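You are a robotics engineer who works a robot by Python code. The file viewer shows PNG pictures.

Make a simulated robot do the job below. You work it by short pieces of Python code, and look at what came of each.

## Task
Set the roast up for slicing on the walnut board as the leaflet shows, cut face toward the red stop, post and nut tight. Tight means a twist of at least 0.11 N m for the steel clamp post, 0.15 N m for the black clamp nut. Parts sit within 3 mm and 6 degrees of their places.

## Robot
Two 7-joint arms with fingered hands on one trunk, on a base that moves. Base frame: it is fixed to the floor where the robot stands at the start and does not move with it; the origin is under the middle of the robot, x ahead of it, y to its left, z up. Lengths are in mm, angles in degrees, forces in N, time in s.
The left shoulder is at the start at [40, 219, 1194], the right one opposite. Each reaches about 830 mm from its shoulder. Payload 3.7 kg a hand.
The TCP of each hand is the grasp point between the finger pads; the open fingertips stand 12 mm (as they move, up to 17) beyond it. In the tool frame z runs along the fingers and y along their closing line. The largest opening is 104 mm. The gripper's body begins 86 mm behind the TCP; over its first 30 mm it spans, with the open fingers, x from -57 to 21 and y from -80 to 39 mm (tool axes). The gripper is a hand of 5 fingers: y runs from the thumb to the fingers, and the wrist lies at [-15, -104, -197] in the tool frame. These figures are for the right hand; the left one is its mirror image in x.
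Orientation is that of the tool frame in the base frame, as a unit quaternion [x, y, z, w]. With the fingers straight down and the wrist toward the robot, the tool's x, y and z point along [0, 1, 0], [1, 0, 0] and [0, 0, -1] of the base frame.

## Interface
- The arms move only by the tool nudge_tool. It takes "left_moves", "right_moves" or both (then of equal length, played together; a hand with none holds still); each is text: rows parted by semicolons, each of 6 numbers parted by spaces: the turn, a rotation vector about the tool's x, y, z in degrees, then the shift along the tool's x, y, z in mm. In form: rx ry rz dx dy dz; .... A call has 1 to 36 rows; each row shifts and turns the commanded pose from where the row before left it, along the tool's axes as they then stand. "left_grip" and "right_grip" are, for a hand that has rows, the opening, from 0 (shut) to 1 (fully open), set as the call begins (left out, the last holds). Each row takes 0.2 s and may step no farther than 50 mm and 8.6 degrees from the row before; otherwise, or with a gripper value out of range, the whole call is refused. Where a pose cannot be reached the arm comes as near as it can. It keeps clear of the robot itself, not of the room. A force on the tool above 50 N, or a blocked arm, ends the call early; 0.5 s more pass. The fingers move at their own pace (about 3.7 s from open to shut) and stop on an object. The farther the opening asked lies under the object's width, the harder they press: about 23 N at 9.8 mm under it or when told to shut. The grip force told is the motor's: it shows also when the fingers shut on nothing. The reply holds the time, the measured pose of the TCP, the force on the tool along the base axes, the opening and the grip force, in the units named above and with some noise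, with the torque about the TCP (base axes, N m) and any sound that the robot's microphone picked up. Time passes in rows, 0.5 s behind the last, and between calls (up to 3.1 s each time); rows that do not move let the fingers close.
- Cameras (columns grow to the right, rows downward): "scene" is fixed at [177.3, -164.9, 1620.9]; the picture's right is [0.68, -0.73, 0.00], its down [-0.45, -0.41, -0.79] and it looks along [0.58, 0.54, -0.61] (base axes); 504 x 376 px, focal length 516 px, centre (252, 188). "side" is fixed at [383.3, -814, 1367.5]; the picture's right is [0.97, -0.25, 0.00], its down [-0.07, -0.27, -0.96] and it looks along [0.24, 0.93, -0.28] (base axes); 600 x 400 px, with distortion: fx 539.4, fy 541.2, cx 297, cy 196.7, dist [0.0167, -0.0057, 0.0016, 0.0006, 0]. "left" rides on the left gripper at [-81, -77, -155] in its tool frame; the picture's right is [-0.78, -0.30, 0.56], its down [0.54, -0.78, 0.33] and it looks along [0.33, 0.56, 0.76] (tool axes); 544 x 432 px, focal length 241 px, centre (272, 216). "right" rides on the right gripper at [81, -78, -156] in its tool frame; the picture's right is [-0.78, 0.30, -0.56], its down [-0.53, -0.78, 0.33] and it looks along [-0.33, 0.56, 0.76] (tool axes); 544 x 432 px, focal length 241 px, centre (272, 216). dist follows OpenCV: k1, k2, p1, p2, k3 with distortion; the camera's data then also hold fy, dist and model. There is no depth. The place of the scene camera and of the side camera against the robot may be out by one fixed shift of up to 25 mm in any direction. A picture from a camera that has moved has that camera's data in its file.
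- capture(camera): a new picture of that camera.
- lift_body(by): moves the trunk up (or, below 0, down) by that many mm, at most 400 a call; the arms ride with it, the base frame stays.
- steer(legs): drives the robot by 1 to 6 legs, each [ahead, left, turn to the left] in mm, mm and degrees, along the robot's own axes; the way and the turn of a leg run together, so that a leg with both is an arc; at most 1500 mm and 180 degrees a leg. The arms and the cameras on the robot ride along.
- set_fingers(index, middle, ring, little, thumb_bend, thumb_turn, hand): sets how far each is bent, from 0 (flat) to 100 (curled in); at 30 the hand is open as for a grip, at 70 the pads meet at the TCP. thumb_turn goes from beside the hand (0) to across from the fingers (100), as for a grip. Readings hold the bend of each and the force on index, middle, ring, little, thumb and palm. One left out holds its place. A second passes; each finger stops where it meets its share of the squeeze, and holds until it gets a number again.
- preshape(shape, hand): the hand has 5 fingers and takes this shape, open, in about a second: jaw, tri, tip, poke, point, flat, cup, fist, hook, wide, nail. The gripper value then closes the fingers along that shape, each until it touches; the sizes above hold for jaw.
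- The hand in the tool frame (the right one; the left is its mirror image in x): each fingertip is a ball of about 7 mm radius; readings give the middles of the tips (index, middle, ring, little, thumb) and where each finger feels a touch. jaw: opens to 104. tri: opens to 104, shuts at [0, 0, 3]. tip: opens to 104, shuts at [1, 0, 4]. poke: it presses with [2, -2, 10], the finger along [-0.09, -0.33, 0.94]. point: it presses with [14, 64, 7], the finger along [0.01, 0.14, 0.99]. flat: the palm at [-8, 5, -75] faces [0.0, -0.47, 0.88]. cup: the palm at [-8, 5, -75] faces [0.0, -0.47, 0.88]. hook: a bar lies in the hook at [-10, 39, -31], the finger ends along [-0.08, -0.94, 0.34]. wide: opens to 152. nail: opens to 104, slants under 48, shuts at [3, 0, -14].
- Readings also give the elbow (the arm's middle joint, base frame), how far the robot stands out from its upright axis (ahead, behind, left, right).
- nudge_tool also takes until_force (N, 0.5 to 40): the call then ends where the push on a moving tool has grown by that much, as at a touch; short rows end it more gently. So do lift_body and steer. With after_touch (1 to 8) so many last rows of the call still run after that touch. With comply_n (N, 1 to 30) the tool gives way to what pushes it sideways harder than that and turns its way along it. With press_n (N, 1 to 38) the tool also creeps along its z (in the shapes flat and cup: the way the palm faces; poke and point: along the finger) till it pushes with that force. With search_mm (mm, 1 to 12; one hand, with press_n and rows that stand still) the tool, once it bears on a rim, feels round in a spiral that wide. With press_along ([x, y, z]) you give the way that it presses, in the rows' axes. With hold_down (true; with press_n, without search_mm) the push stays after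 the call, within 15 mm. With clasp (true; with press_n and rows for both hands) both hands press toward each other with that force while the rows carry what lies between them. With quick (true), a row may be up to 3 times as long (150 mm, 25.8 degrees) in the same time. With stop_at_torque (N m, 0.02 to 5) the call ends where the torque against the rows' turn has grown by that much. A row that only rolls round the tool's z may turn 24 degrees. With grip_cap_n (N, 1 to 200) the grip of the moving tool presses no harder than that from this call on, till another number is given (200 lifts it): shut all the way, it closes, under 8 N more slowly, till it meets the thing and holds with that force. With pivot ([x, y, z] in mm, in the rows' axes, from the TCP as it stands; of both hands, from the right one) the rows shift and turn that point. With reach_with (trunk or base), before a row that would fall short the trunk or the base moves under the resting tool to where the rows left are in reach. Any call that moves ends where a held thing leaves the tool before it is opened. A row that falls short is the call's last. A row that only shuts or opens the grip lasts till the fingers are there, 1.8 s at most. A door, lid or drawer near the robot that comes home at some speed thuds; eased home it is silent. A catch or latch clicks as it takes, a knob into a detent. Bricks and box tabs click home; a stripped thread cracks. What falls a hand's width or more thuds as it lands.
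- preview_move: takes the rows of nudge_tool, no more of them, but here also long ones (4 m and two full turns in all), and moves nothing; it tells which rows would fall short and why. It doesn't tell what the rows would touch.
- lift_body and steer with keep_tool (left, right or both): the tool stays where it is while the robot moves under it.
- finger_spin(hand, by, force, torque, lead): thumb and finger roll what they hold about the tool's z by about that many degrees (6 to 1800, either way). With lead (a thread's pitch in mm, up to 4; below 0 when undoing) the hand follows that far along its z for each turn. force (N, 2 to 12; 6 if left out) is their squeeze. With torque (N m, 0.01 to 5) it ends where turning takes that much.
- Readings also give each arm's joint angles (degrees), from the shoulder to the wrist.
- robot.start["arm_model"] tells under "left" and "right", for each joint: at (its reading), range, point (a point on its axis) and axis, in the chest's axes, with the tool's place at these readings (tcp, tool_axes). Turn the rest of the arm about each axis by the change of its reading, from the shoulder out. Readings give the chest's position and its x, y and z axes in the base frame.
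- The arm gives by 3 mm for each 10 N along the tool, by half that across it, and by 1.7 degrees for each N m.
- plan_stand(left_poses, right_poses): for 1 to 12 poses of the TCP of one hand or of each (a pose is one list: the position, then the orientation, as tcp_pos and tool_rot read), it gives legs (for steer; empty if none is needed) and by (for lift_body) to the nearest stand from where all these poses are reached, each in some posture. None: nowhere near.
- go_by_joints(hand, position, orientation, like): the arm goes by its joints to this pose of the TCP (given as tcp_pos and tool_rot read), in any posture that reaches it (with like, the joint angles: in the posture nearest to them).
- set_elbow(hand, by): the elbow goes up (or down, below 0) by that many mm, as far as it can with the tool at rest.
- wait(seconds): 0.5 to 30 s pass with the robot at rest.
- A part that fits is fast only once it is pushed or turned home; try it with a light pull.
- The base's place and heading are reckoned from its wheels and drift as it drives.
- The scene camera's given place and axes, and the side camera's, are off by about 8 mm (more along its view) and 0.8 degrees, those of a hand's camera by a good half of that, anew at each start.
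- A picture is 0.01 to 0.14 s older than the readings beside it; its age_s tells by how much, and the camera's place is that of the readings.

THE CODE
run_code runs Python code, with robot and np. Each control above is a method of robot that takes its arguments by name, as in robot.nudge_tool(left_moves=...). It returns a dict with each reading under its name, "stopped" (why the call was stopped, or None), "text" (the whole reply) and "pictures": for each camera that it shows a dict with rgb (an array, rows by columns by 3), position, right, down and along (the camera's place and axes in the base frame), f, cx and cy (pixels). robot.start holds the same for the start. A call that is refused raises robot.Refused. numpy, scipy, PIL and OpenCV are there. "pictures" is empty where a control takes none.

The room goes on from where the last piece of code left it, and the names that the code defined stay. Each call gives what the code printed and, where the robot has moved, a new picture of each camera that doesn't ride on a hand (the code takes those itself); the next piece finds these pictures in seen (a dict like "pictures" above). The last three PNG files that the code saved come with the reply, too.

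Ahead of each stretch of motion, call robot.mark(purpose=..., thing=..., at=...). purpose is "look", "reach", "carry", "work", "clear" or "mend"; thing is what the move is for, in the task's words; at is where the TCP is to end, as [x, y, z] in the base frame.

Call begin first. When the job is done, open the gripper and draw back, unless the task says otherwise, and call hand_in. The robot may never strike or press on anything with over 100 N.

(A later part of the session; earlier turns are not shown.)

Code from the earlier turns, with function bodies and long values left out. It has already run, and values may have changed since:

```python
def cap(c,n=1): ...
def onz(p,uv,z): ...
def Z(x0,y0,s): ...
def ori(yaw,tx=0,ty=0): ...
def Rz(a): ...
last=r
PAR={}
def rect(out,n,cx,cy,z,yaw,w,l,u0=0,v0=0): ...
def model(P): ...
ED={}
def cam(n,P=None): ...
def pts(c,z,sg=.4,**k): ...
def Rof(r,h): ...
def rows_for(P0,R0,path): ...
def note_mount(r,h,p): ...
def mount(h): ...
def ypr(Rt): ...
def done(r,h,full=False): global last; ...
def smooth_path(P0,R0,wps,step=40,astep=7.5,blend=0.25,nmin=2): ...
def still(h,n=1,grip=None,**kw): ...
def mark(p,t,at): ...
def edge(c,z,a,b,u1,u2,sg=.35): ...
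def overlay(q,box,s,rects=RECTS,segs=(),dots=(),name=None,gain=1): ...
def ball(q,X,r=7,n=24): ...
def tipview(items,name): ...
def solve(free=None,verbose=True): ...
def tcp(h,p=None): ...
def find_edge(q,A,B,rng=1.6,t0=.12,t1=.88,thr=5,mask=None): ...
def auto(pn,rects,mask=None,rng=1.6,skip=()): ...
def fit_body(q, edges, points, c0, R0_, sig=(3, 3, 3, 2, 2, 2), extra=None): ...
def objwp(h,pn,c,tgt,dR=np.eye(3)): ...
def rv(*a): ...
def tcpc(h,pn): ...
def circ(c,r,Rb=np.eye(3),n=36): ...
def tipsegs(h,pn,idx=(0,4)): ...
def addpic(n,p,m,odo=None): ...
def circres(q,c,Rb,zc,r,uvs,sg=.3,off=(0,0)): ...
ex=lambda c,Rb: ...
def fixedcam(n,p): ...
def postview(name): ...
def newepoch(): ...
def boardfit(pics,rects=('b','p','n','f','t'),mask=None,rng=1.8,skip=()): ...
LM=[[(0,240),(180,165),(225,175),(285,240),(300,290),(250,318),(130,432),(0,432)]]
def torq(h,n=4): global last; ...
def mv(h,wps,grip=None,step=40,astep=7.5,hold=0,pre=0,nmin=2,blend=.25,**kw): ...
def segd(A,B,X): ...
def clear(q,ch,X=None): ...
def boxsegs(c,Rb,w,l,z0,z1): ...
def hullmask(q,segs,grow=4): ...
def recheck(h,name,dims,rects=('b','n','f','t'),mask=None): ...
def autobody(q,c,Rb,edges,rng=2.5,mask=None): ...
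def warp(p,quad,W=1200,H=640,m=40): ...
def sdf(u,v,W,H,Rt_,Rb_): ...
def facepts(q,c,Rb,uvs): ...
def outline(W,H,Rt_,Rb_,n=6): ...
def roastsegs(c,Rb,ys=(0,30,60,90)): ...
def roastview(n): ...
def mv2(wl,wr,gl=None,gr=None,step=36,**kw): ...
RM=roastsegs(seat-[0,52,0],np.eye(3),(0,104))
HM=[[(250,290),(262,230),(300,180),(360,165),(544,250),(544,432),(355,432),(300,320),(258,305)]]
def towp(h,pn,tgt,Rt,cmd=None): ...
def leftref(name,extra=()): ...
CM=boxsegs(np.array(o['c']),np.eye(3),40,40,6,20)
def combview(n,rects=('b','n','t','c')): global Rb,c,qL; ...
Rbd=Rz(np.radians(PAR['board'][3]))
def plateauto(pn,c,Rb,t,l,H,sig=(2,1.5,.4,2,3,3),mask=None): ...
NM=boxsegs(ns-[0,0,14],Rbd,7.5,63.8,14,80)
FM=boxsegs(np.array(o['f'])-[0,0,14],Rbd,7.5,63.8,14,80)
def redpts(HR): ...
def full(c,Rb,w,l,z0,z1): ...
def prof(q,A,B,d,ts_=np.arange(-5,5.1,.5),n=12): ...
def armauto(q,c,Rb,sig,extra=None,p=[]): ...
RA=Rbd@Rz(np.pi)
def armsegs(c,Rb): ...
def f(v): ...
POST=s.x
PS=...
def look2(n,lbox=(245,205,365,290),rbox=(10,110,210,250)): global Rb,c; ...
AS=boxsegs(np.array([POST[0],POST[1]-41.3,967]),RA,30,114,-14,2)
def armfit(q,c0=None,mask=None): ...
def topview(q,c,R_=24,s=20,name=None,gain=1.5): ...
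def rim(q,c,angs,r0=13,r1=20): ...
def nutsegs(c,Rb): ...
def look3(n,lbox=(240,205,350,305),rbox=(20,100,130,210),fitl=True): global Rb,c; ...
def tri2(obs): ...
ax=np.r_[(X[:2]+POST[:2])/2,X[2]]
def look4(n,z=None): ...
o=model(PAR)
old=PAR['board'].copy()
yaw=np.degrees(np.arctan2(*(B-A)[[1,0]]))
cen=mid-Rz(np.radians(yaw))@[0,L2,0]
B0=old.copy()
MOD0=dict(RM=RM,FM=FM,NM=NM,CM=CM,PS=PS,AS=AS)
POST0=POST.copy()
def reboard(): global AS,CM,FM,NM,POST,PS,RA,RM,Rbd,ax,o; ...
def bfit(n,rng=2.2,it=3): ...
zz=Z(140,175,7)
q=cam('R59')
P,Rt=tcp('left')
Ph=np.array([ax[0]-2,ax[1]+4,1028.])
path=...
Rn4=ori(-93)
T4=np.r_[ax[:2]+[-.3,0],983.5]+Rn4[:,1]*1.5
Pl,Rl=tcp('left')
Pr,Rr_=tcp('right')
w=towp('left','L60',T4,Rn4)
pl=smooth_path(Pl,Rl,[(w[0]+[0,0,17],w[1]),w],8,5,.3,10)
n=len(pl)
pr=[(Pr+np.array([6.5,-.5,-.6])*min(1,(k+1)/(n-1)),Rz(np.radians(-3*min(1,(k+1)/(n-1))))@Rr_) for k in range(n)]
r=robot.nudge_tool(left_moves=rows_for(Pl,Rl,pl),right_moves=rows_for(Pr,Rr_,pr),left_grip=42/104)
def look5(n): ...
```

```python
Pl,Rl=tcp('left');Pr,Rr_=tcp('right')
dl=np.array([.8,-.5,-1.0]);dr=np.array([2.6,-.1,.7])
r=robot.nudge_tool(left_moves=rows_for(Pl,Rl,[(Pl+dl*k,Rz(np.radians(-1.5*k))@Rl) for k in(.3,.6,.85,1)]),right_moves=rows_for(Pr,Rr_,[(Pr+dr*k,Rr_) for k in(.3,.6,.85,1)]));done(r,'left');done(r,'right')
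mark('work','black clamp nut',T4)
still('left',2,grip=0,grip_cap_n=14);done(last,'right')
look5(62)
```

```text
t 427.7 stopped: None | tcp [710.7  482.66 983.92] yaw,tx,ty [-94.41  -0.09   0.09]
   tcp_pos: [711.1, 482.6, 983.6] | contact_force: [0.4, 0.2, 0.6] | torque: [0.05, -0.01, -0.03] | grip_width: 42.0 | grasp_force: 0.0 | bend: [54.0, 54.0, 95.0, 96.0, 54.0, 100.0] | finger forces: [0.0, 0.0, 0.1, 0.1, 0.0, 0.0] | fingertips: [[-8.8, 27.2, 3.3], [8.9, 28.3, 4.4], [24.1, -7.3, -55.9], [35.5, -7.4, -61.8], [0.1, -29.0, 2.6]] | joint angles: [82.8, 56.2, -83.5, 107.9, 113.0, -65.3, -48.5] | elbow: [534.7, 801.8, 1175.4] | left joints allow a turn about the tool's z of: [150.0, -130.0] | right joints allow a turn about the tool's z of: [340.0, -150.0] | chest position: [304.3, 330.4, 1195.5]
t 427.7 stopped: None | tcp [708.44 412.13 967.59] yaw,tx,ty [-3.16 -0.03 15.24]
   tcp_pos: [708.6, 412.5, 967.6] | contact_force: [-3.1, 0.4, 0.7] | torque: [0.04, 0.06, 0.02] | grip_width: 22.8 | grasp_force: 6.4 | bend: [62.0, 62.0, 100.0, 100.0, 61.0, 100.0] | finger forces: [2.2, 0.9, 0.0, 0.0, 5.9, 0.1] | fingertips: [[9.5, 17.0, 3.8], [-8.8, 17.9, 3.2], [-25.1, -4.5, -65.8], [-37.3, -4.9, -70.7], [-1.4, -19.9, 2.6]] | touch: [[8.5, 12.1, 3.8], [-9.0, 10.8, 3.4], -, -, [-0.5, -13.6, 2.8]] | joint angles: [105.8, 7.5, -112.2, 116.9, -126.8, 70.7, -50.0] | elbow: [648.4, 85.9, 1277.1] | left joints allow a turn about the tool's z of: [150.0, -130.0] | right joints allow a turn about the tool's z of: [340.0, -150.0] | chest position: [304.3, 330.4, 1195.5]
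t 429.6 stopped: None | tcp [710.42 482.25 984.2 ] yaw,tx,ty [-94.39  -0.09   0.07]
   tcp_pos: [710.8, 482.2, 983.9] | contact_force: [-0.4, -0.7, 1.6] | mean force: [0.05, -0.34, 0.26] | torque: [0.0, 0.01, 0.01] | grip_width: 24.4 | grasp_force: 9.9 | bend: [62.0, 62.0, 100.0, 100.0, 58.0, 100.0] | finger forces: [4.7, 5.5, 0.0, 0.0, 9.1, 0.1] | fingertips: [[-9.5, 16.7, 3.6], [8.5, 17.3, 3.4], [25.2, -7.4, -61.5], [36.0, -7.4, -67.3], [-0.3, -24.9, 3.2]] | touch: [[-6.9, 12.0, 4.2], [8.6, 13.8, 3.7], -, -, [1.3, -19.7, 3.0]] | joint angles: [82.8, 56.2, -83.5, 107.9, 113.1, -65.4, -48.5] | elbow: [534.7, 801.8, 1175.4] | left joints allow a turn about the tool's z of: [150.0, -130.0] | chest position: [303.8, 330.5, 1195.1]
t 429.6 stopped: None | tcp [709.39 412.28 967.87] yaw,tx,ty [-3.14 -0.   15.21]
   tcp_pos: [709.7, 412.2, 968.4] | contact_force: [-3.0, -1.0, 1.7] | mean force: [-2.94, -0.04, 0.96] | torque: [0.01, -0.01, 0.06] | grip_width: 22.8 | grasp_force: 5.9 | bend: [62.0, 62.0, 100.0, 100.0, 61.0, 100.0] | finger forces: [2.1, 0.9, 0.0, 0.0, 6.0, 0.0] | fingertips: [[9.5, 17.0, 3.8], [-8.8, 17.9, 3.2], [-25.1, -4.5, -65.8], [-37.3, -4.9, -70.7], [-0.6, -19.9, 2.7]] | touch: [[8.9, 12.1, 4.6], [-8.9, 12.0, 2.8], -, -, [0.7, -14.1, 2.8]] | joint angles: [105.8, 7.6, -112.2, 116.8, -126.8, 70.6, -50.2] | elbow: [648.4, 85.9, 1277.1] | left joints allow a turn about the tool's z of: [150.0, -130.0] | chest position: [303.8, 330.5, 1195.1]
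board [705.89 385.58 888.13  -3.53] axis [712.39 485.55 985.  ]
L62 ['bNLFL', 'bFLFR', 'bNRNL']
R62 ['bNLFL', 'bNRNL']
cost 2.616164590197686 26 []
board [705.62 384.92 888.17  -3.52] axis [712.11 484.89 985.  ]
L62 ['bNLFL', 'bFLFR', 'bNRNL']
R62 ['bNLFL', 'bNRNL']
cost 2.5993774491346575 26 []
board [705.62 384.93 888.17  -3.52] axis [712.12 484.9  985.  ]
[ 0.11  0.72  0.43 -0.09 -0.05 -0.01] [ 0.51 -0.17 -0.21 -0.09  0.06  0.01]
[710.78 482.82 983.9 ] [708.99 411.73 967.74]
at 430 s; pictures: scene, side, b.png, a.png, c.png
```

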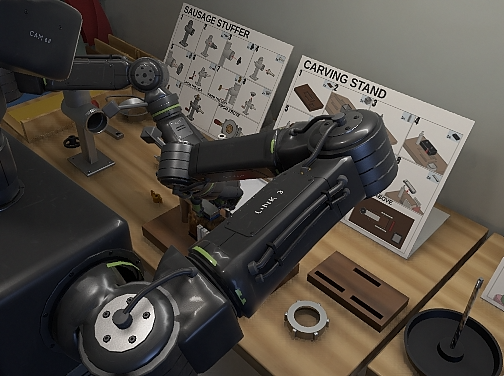

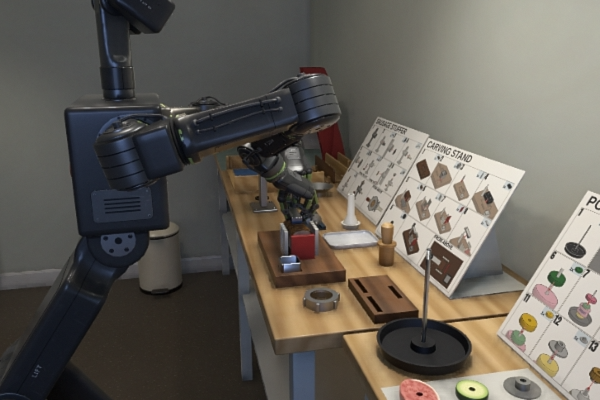

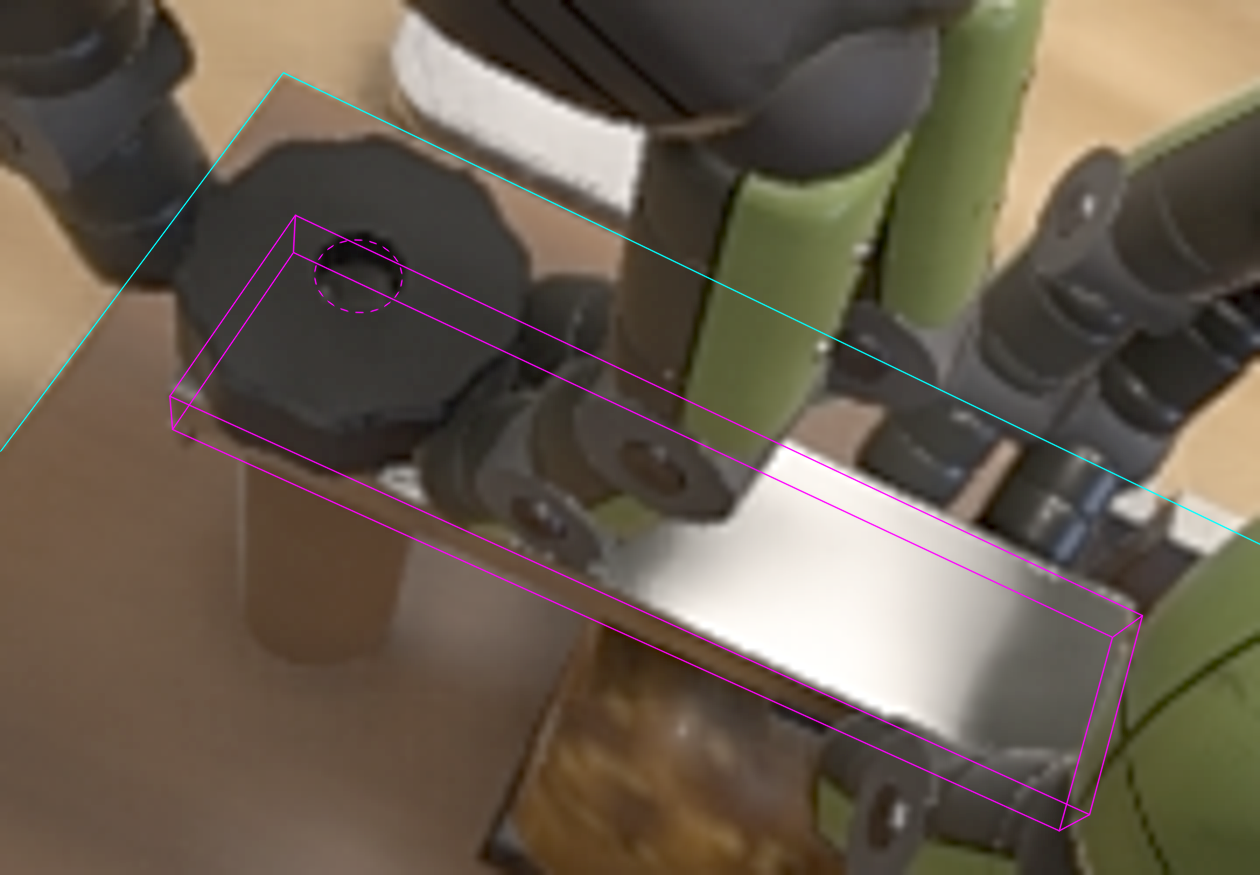

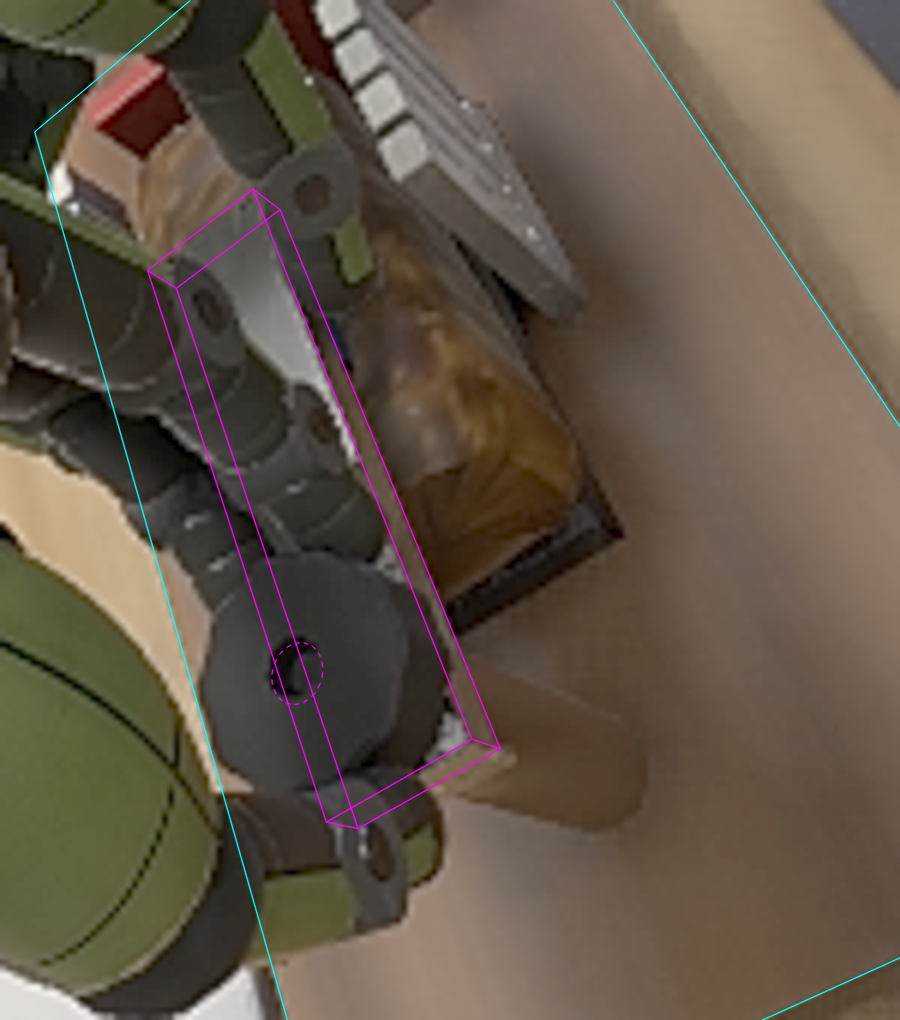

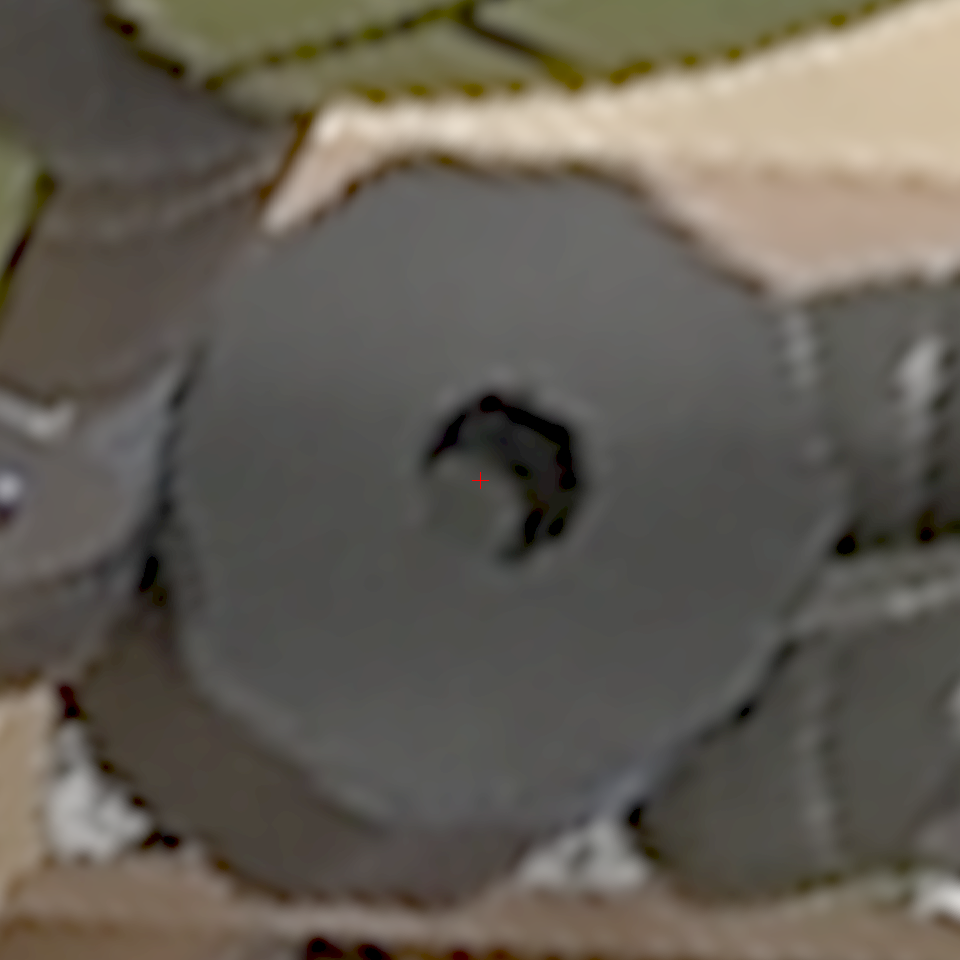

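```python
Pr,Rr_=tcp('right')
r=done(robot.nudge_tool(right_moves=rows_for(Pr,Rr_,[(Pr+[-.7,0,0],Rr_)]),right_grip=31/104),'right');done(r,'left')
r=done(robot.nudge_tool(left_moves='; '.join(['0 0 0 0 0 0']*2+['0 0 1.5 0 0 0']*7),stop_at_torque=0.26,grip_cap_n=20,pivot=[1,-2.6,0]),'left')
look5(63)
```

```text
t 430.9 stopped: None | tcp [709.78 412.54 967.82] yaw,tx,ty [-3.05 -0.19 15.29]
   tcp_pos: [710.1, 412.5, 968.4] | contact_force: [-0.8, -0.1, 0.4] | torque: [-0.01, 0.01, 0.04] | grip_width: 30.3 | grasp_force: 0.1 | bend: [58.0, 59.0, 98.0, 98.0, 59.0, 100.0] | finger forces: [0.0, 0.0, 0.0, 0.0, 0.0, 0.0] | fingertips: [[8.9, 22.8, 3.8], [-9.4, 21.8, 2.4], [-25.3, -7.0, -59.9], [-36.9, -7.0, -65.3], [0.3, -23.9, 2.5]] | joint angles: [105.8, 7.5, -112.2, 116.9, -127.0, 70.7, -50.0] | elbow: [648.4, 85.9, 1277.1] | right joints allow a turn about the tool's z of: [340.0, -150.0] | chest position: [304.7, 332.1, 1195.7]
t 430.9 stopped: None | tcp [710.62 482.28 984.12] yaw,tx,ty [-94.39  -0.1    0.07]
   tcp_pos: [711.0, 482.2, 983.8] | contact_force: [-1.0, -0.1, -0.3] | torque: [0.01, 0.02, 0.01] | grip_width: 24.5 | grasp_force: 10.0 | bend: [62.0, 62.0, 100.0, 100.0, 57.0, 100.0] | finger forces: [4.9, 5.7, 0.1, 0.0, 9.5, 0.2] | fingertips: [[-9.5, 16.7, 3.6], [8.5, 17.3, 3.4], [25.9, -4.7, -64.5], [36.8, -5.3, -71.0], [-0.3, -24.9, 3.2]] | touch: [[-8.2, 12.3, 3.9], [8.2, 12.9, 4.0], -, -, [1.2, -19.5, 3.8]] | joint angles: [82.8, 56.2, -83.5, 108.0, 113.1, -65.3, -48.5] | elbow: [534.7, 801.8, 1175.4] | right joints allow a turn about the tool's z of: [340.0, -150.0] | chest position: [304.7, 332.1, 1195.7]
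t 433.1 stopped: None | tcp [711.94 482.51 983.81] yaw,tx,ty [-104.72   -0.1    -0.1 ]
   tcp_pos: [711.5, 482.2, 983.7] | contact_force: [0.2, -0.6, 0.3] | torque: [0.0, -0.01, 0.14] | grip_width: 22.3 | grasp_force: 19.7 | bend: [62.0, 63.0, 100.0, 100.0, 58.0, 100.0] | finger forces: [8.2, 11.9, 0.1, 0.1, 19.0, 0.0] | fingertips: [[-10.2, 16.4, 4.1], [9.4, 16.4, 3.9], [25.1, -3.7, -65.5], [36.8, -5.3, -71.0], [-2.3, -24.0, 2.6]] | touch: [[-6.7, 12.9, 4.1], [7.0, 11.2, 3.9], -, -, [-3.0, -18.8, 3.3]] | joint angles: [82.1, 53.0, -82.1, 103.5, 116.8, -71.9, -59.0] | elbow: [546.1, 790.1, 1172.7] | left joints allow a turn about the tool's z of: [140.0, -150.0] | chest position: [305.2, 332.3, 1195.7]
board [705.62 384.93 888.17  -3.52] axis [712.12 484.9  985.  ]
L63 ['bNLFL', 'bFLFR', 'bNRNL']
R63 ['bNLFL', 'bNRNL']
cost 1.811650313141705 26 []
board [706.26 385.14 888.2   -3.49] axis [712.69 485.11 985.  ]
L63 ['bNLFL', 'bFLFR', 'bNRNL']
R63 ['bNLFL', 'bNRNL']
cost 1.8060896413254874 26 []
board [706.26 385.14 888.2   -3.49] axis [712.69 485.11 985.  ]
[ 0.51 -0.26  0.17 -0.03  0.01 -0.05] [ 0.48 -0.19 -0.15  0.05  0.05 -0.  ]
[711.91 482.89 983.55] [709.75 412.34 967.72]
at 433 s; pictures: scene, side, b.png, a.png, c.png
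```

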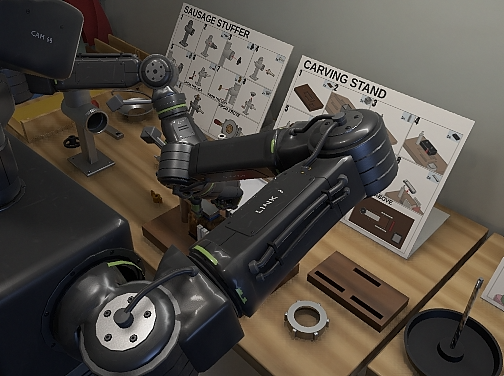

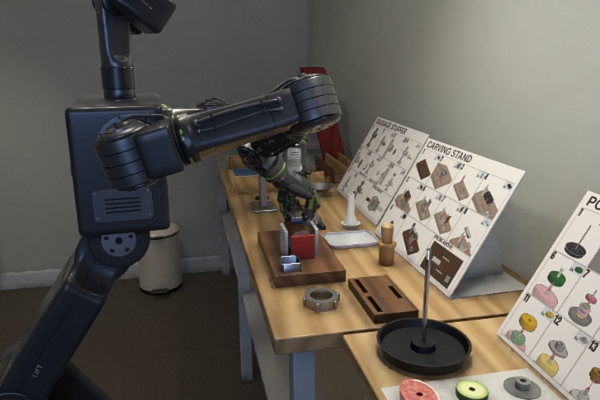

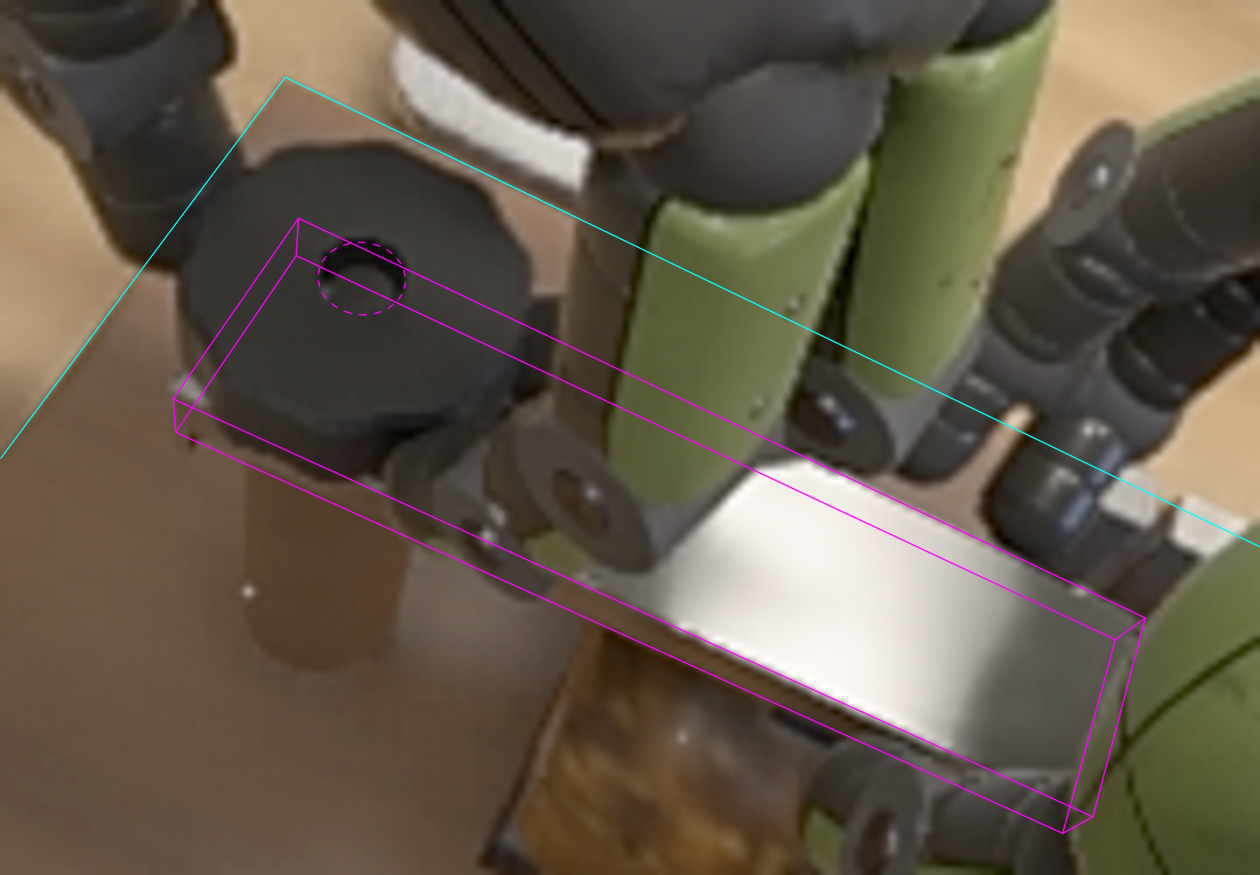

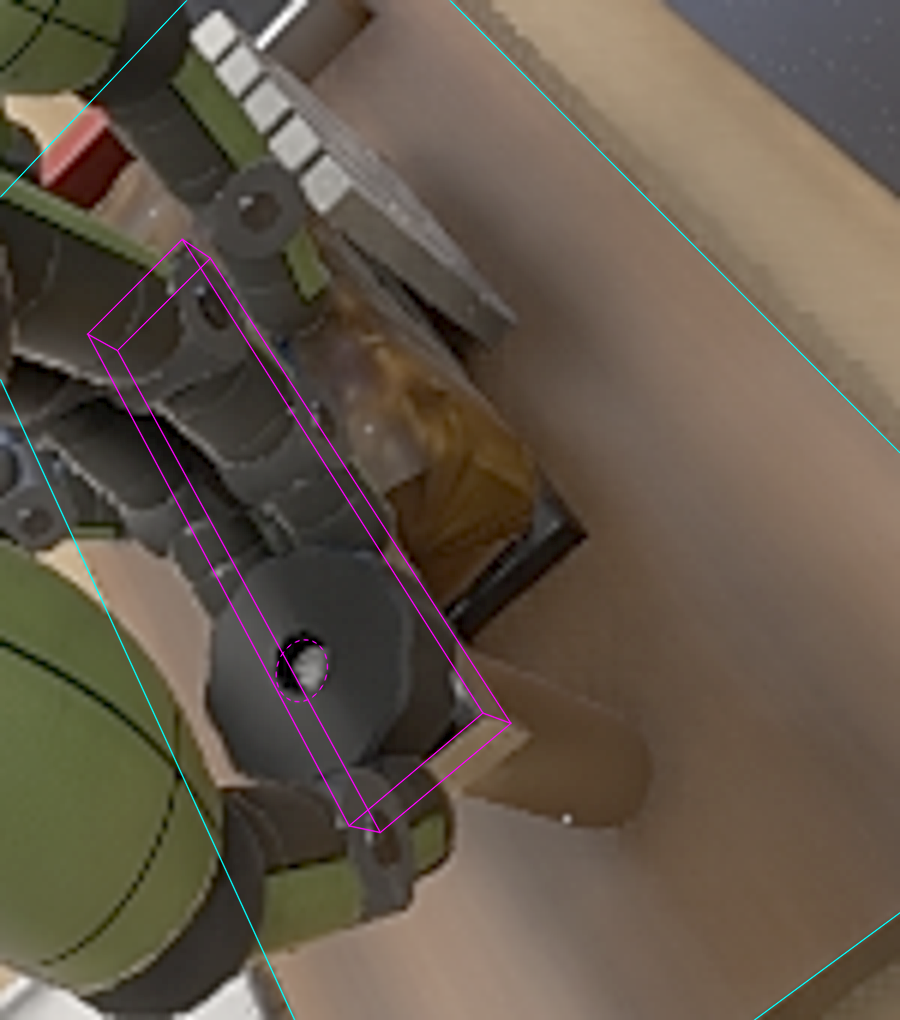

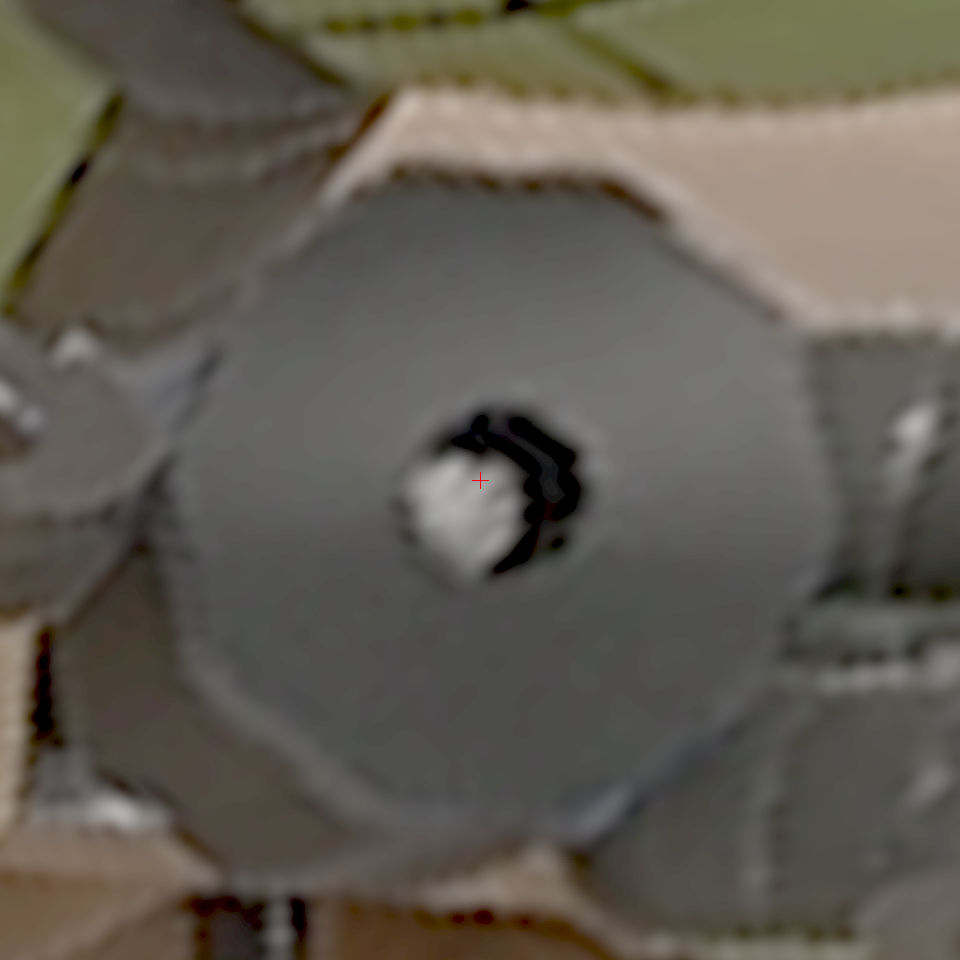

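```python
r=done(robot.nudge_tool(left_moves='; '.join(['0 0 1.7 0 0 0']*5),stop_at_torque=0.14,pivot=[0,-2.6,0]),'left');done(r,'right')
print([k for k in r if 'sound' in k or 'heard' in k])
look5(64)
rr_=robot.capture(camera='left');print({k:v for k,v in rr_.items() if k!='pictures'})
```

```text
t 435.1 stopped: None | tcp [712.66 482.42 983.66] yaw,tx,ty [-112.9     0.04    0.06]
   tcp_pos: [713.0, 482.6, 983.7] | contact_force: [2.9, -1.2, -0.2] | torque: [0.0, 0.04, 0.27] | grip_width: 22.3 | grasp_force: 19.9 | bend: [62.0, 63.0, 100.0, 100.0, 57.0, 100.0] | finger forces: [8.6, 13.8, 0.0, 0.0, 19.2, 0.1] | fingertips: [[-10.2, 16.4, 4.1], [9.4, 16.4, 3.9], [25.1, -3.7, -65.5], [36.8, -5.3, -71.0], [-2.2, -22.5, 3.1]] | touch: [[-6.8, 13.4, 3.6], [7.5, 12.3, 4.3], -, -, [-1.8, -18.7, 3.9]] | joint angles: [81.7, 50.4, -81.3, 100.2, 118.7, -77.1, -66.7] | elbow: [557.8, 776.8, 1168.4] | left joints allow a turn about the tool's z of: [130.0, -150.0] | chest position: [305.4, 329.9, 1195.6]
t 435.1 stopped: None | tcp [709.57 412.56 967.67] yaw,tx,ty [-3.04 -0.18 15.29]
   tcp_pos: [709.9, 412.5, 968.2] | contact_force: [-1.6, 0.4, -0.5] | torque: [0.01, -0.02, 0.02] | grip_width: 32.5 | grasp_force: 0.1 | bend: [58.0, 59.0, 95.0, 96.0, 57.0, 100.0] | finger forces: [0.0, 0.0, 0.0, 0.1, 1.3, 0.0] | fingertips: [[8.9, 22.8, 3.8], [-9.4, 21.8, 2.4], [-25.1, -7.2, -56.0], [-37.3, -8.8, -62.8], [-0.5, -24.6, 2.7]] | touch: [-, -, -, -, [-0.4, -18.1, 3.5]] | joint angles: [105.8, 7.4, -112.2, 117.0, -127.0, 70.8, -49.8] | elbow: [647.1, 86.7, 1272.7] | left joints allow a turn about the tool's z of: [130.0, -150.0] | chest position: [305.4, 329.9, 1195.6]
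[]
board [706.26 385.14 888.2   -3.49] axis [712.69 485.11 985.  ]
L64 ['bNLFL', 'bFLFR', 'bNRNL']
R64 ['bNLFL', 'bNRNL']
cost 4.291367022747362 26 []
board [706.18 385.29 888.27  -3.53] axis [712.68 485.26 985.  ]
L64 ['bNLFL', 'bFLFR', 'bNRNL']
R64 ['bNLFL', 'bNRNL']
cost 4.245633883232207 26 []
board [706.17 385.29 888.27  -3.53] axis [712.69 485.26 985.  ]
[ 0.43  0.77  0.17 -0.03  0.02  0.02] [ 0.43 -0.09 -0.22  0.04  0.06  0.01]
[712.74 482.86 982.95] [709.45 412.16 967.6 ]
{'stopped': None, 'text': 'taken', 'taken': ''}
at 435 s; pictures: scene, side, b.png, a.png, c.png
```

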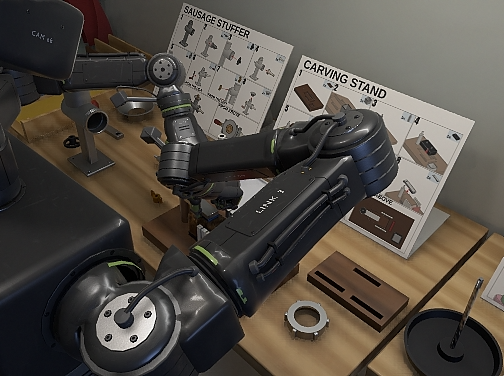

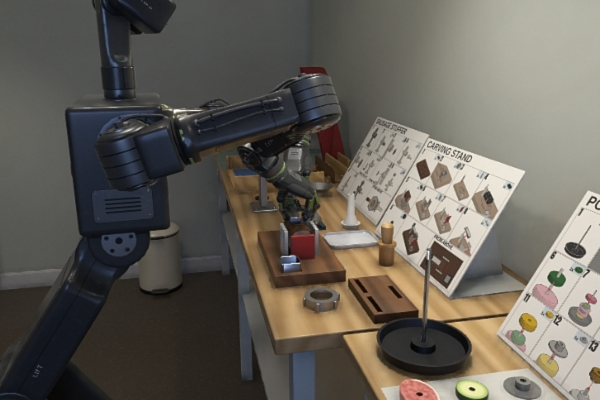

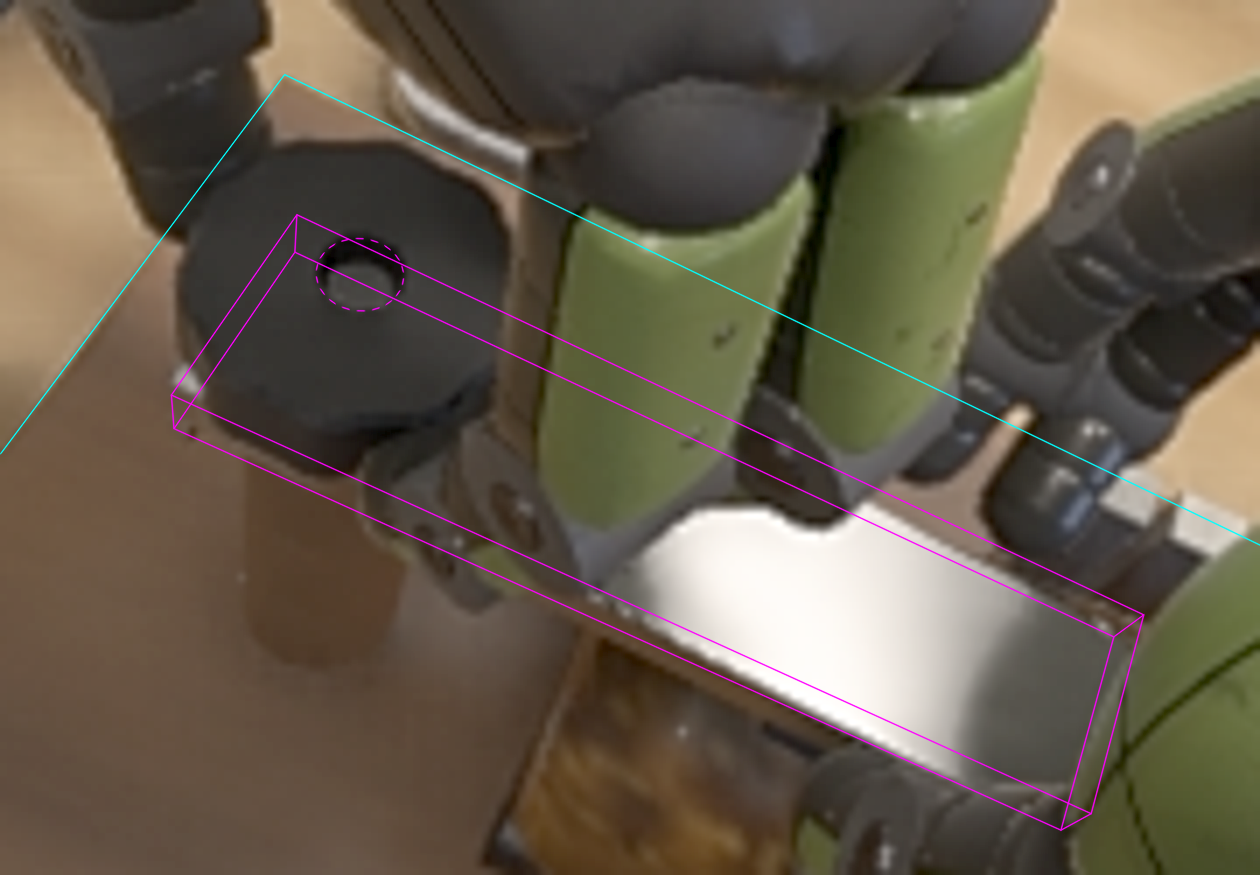

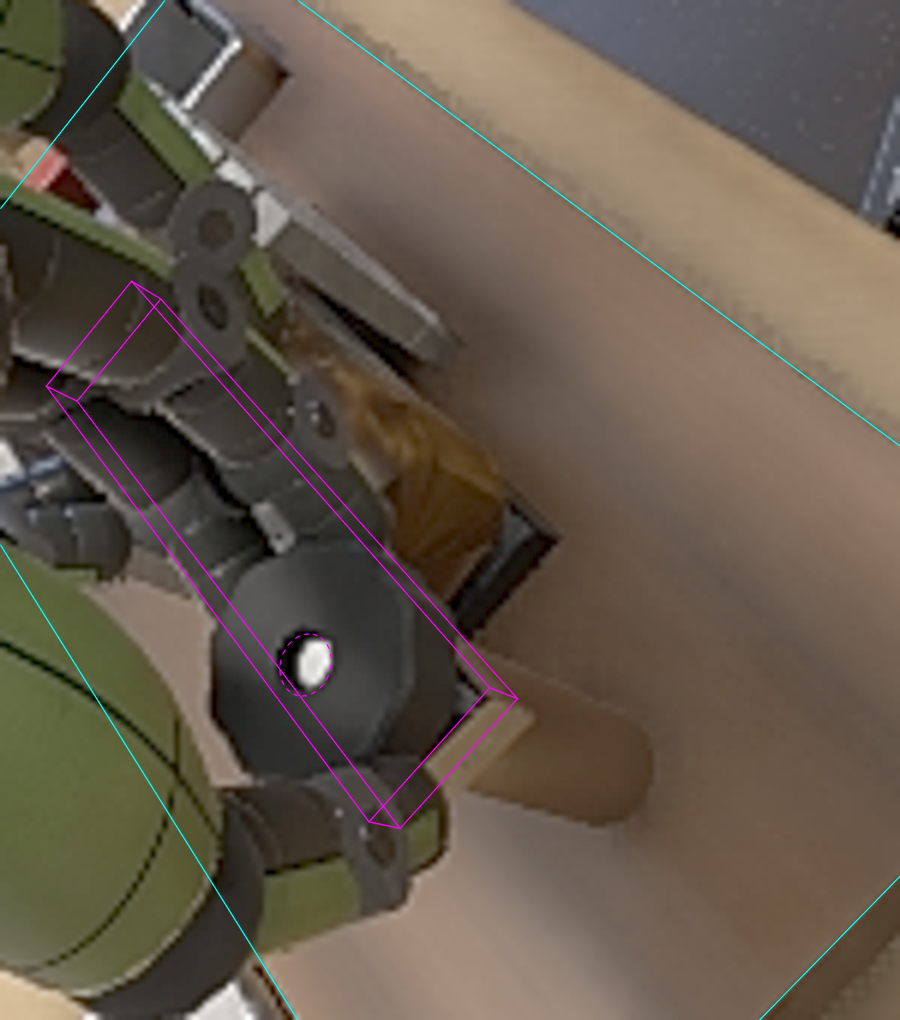

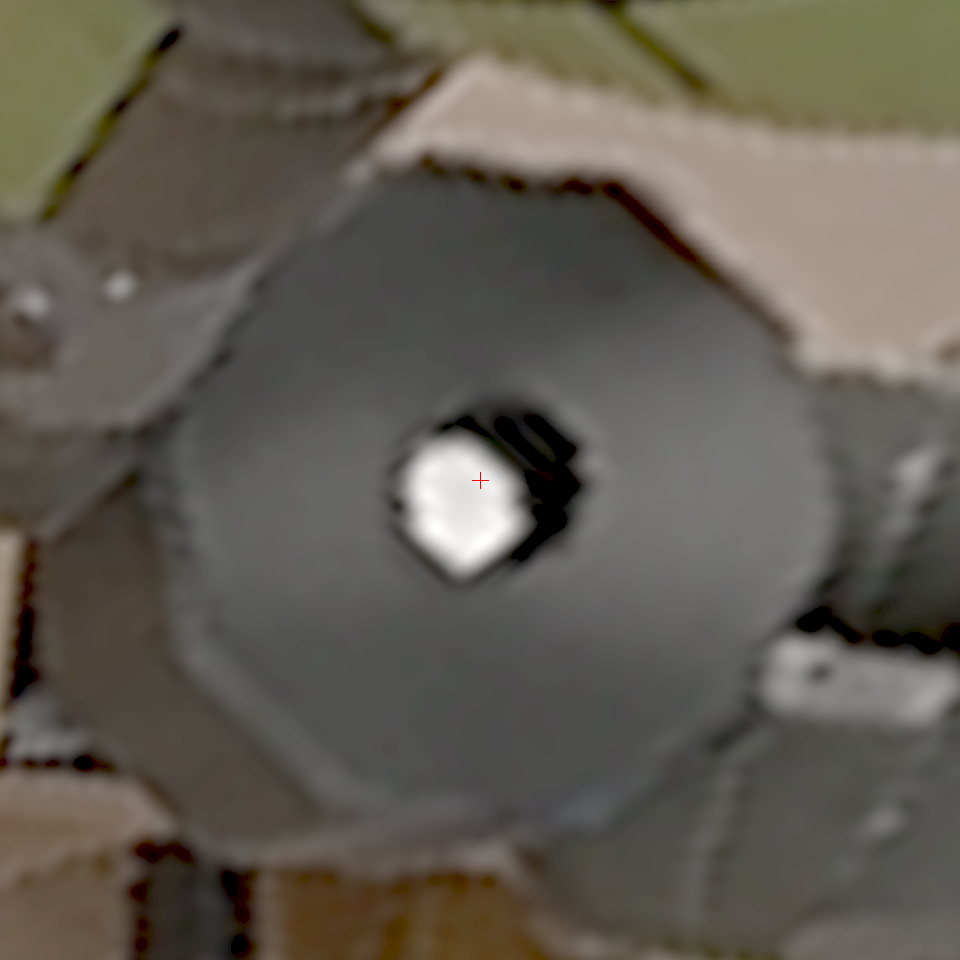

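```python
Pl,Rl=tcp('left');Pr,Rr_=tcp('right');pv=Pl+Rl@[0,-2.4,0]
pl=[(pv+np.array([.5,-.2,0])*k+Rz(np.radians(-5*k))@(Pl-pv),Rz(np.radians(-5*k))@Rl) for k in(.25,.5,.75,1)]
pr=[(Pr+np.array([1.6,0,0])*k,Rr_) for k in(.25,.5,.75,1)]
r=robot.nudge_tool(left_moves=rows_for(Pl,Rl,pl),right_moves=rows_for(Pr,Rr_,pr));done(r,'left');done(r,'right')
def bal(r):
    tl=r['left_torque'][2]+np.cross((np.array(r['left_tcp_pos'])-ax)/1e3,r.get('left_mean force',r['left_contact_force']))[2]
    print('left twist %.3f'%tl,'thumb %.3f'%(r['right_finger forces'][4]*.0725),r.get('right_mean force'),r['left_finger forces'],r['left_fingertips'][4])
bal(r)
if r['left_grip_width']>20:
    last=robot.wait(seconds=.5);bal(last)
look5(65)
```

```text
t 436.1 stopped: None | tcp [712.63 482.9  983.7 ] yaw,tx,ty [-117.91   -0.12   -0.03]
   tcp_pos: [713.5, 482.5, 983.7] | contact_force: [2.2, -2.8, -0.5] | torque: [0.02, 0.0, 0.36] | grip_width: 22.3 | grasp_force: 20.1 | bend: [62.0, 64.0, 100.0, 100.0, 57.0, 100.0] | finger forces: [9.7, 13.6, 0.0, 0.0, 18.5, 0.0] | fingertips: [[-10.2, 16.4, 4.1], [9.4, 16.4, 3.9], [25.1, -3.7, -65.5], [36.8, -5.3, -71.0], [-0.7, -22.9, 3.2]] | touch: [[-7.3, 14.3, 4.0], [6.6, 11.8, 4.2], -, -, [-0.7, -18.3, 2.9]] | joint angles: [81.6, 48.7, -80.9, 98.0, 119.6, -80.4, -71.1] | elbow: [564.4, 775.0, 1166.1] | left joints allow a turn about the tool's z of: [120.0, -160.0] | right joints allow a turn about the tool's z of: [340.0, -150.0] | chest position: [305.0, 329.8, 1195.6]
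t 436.1 stopped: None | tcp [709.37 412.07 967.98] yaw,tx,ty [-3.03 -0.16 15.3 ]
   tcp_pos: [709.0, 411.9, 968.6] | contact_force: [-2.7, 0.3, 0.2] | torque: [0.0, 0.02, -0.03] | grip_width: 31.4 | grasp_force: 0.1 | bend: [58.0, 59.0, 95.0, 96.0, 58.0, 100.0] | finger forces: [0.1, 0.0, 0.0, 0.0, 2.8, 0.0] | fingertips: [[8.9, 22.8, 3.8], [-9.4, 21.8, 2.4], [-25.1, -7.2, -56.0], [-37.3, -8.8, -62.8], [-0.5, -24.6, 2.7]] | touch: [-, -, -, -, [0.0, -18.2, 2.4]] | joint angles: [105.8, 7.6, -112.2, 116.9, -126.9, 70.6, -50.1] | elbow: [647.5, 87.1, 1277.2] | left joints allow a turn about the tool's z of: [120.0, -160.0] | right joints allow a turn about the tool's z of: [340.0, -150.0] | chest position: [305.0, 329.8, 1195.6]
left twist 0.364 thumb 0.203 None [9.7, 13.6, 0.0, 0.0, 18.5, 0.0] [-0.7, -22.9, 3.2]
left twist 0.373 thumb 0.225 [-3.0, 0.83, 0.05] [9.7, 13.8, 0.0, 0.1, 18.2, 0.0] [-0.7, -22.9, 3.2]
board [706.17 385.29 888.27  -3.53] axis [712.69 485.26 985.  ]
L65 ['bNLFL', 'bFLFR', 'bNRNL']
R65 ['bNLFL', 'bNRNL']
cost 3.4135846179048523 26 []
board [705.61 385.49 888.33  -3.54] axis [712.14 485.46 985.  ]
L65 ['bNLFL', 'bFLFR', 'bNRNL']
R65 ['bNLFL', 'bNRNL']
cost 3.371899954159997 26 []
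board [705.6  385.49 888.33  -3.54] axis [712.13 485.46 985.  ]
[-0.58  0.44  0.8  -0.12  0.09 -0.  ] [ 0.05  0.27 -0.61  0.01 -0.04 -0.02]
[712.7  483.02 983.11] [709.43 411.76 968.13]
at 437 s; pictures: scene, side, b.png, a.png, c.png
```

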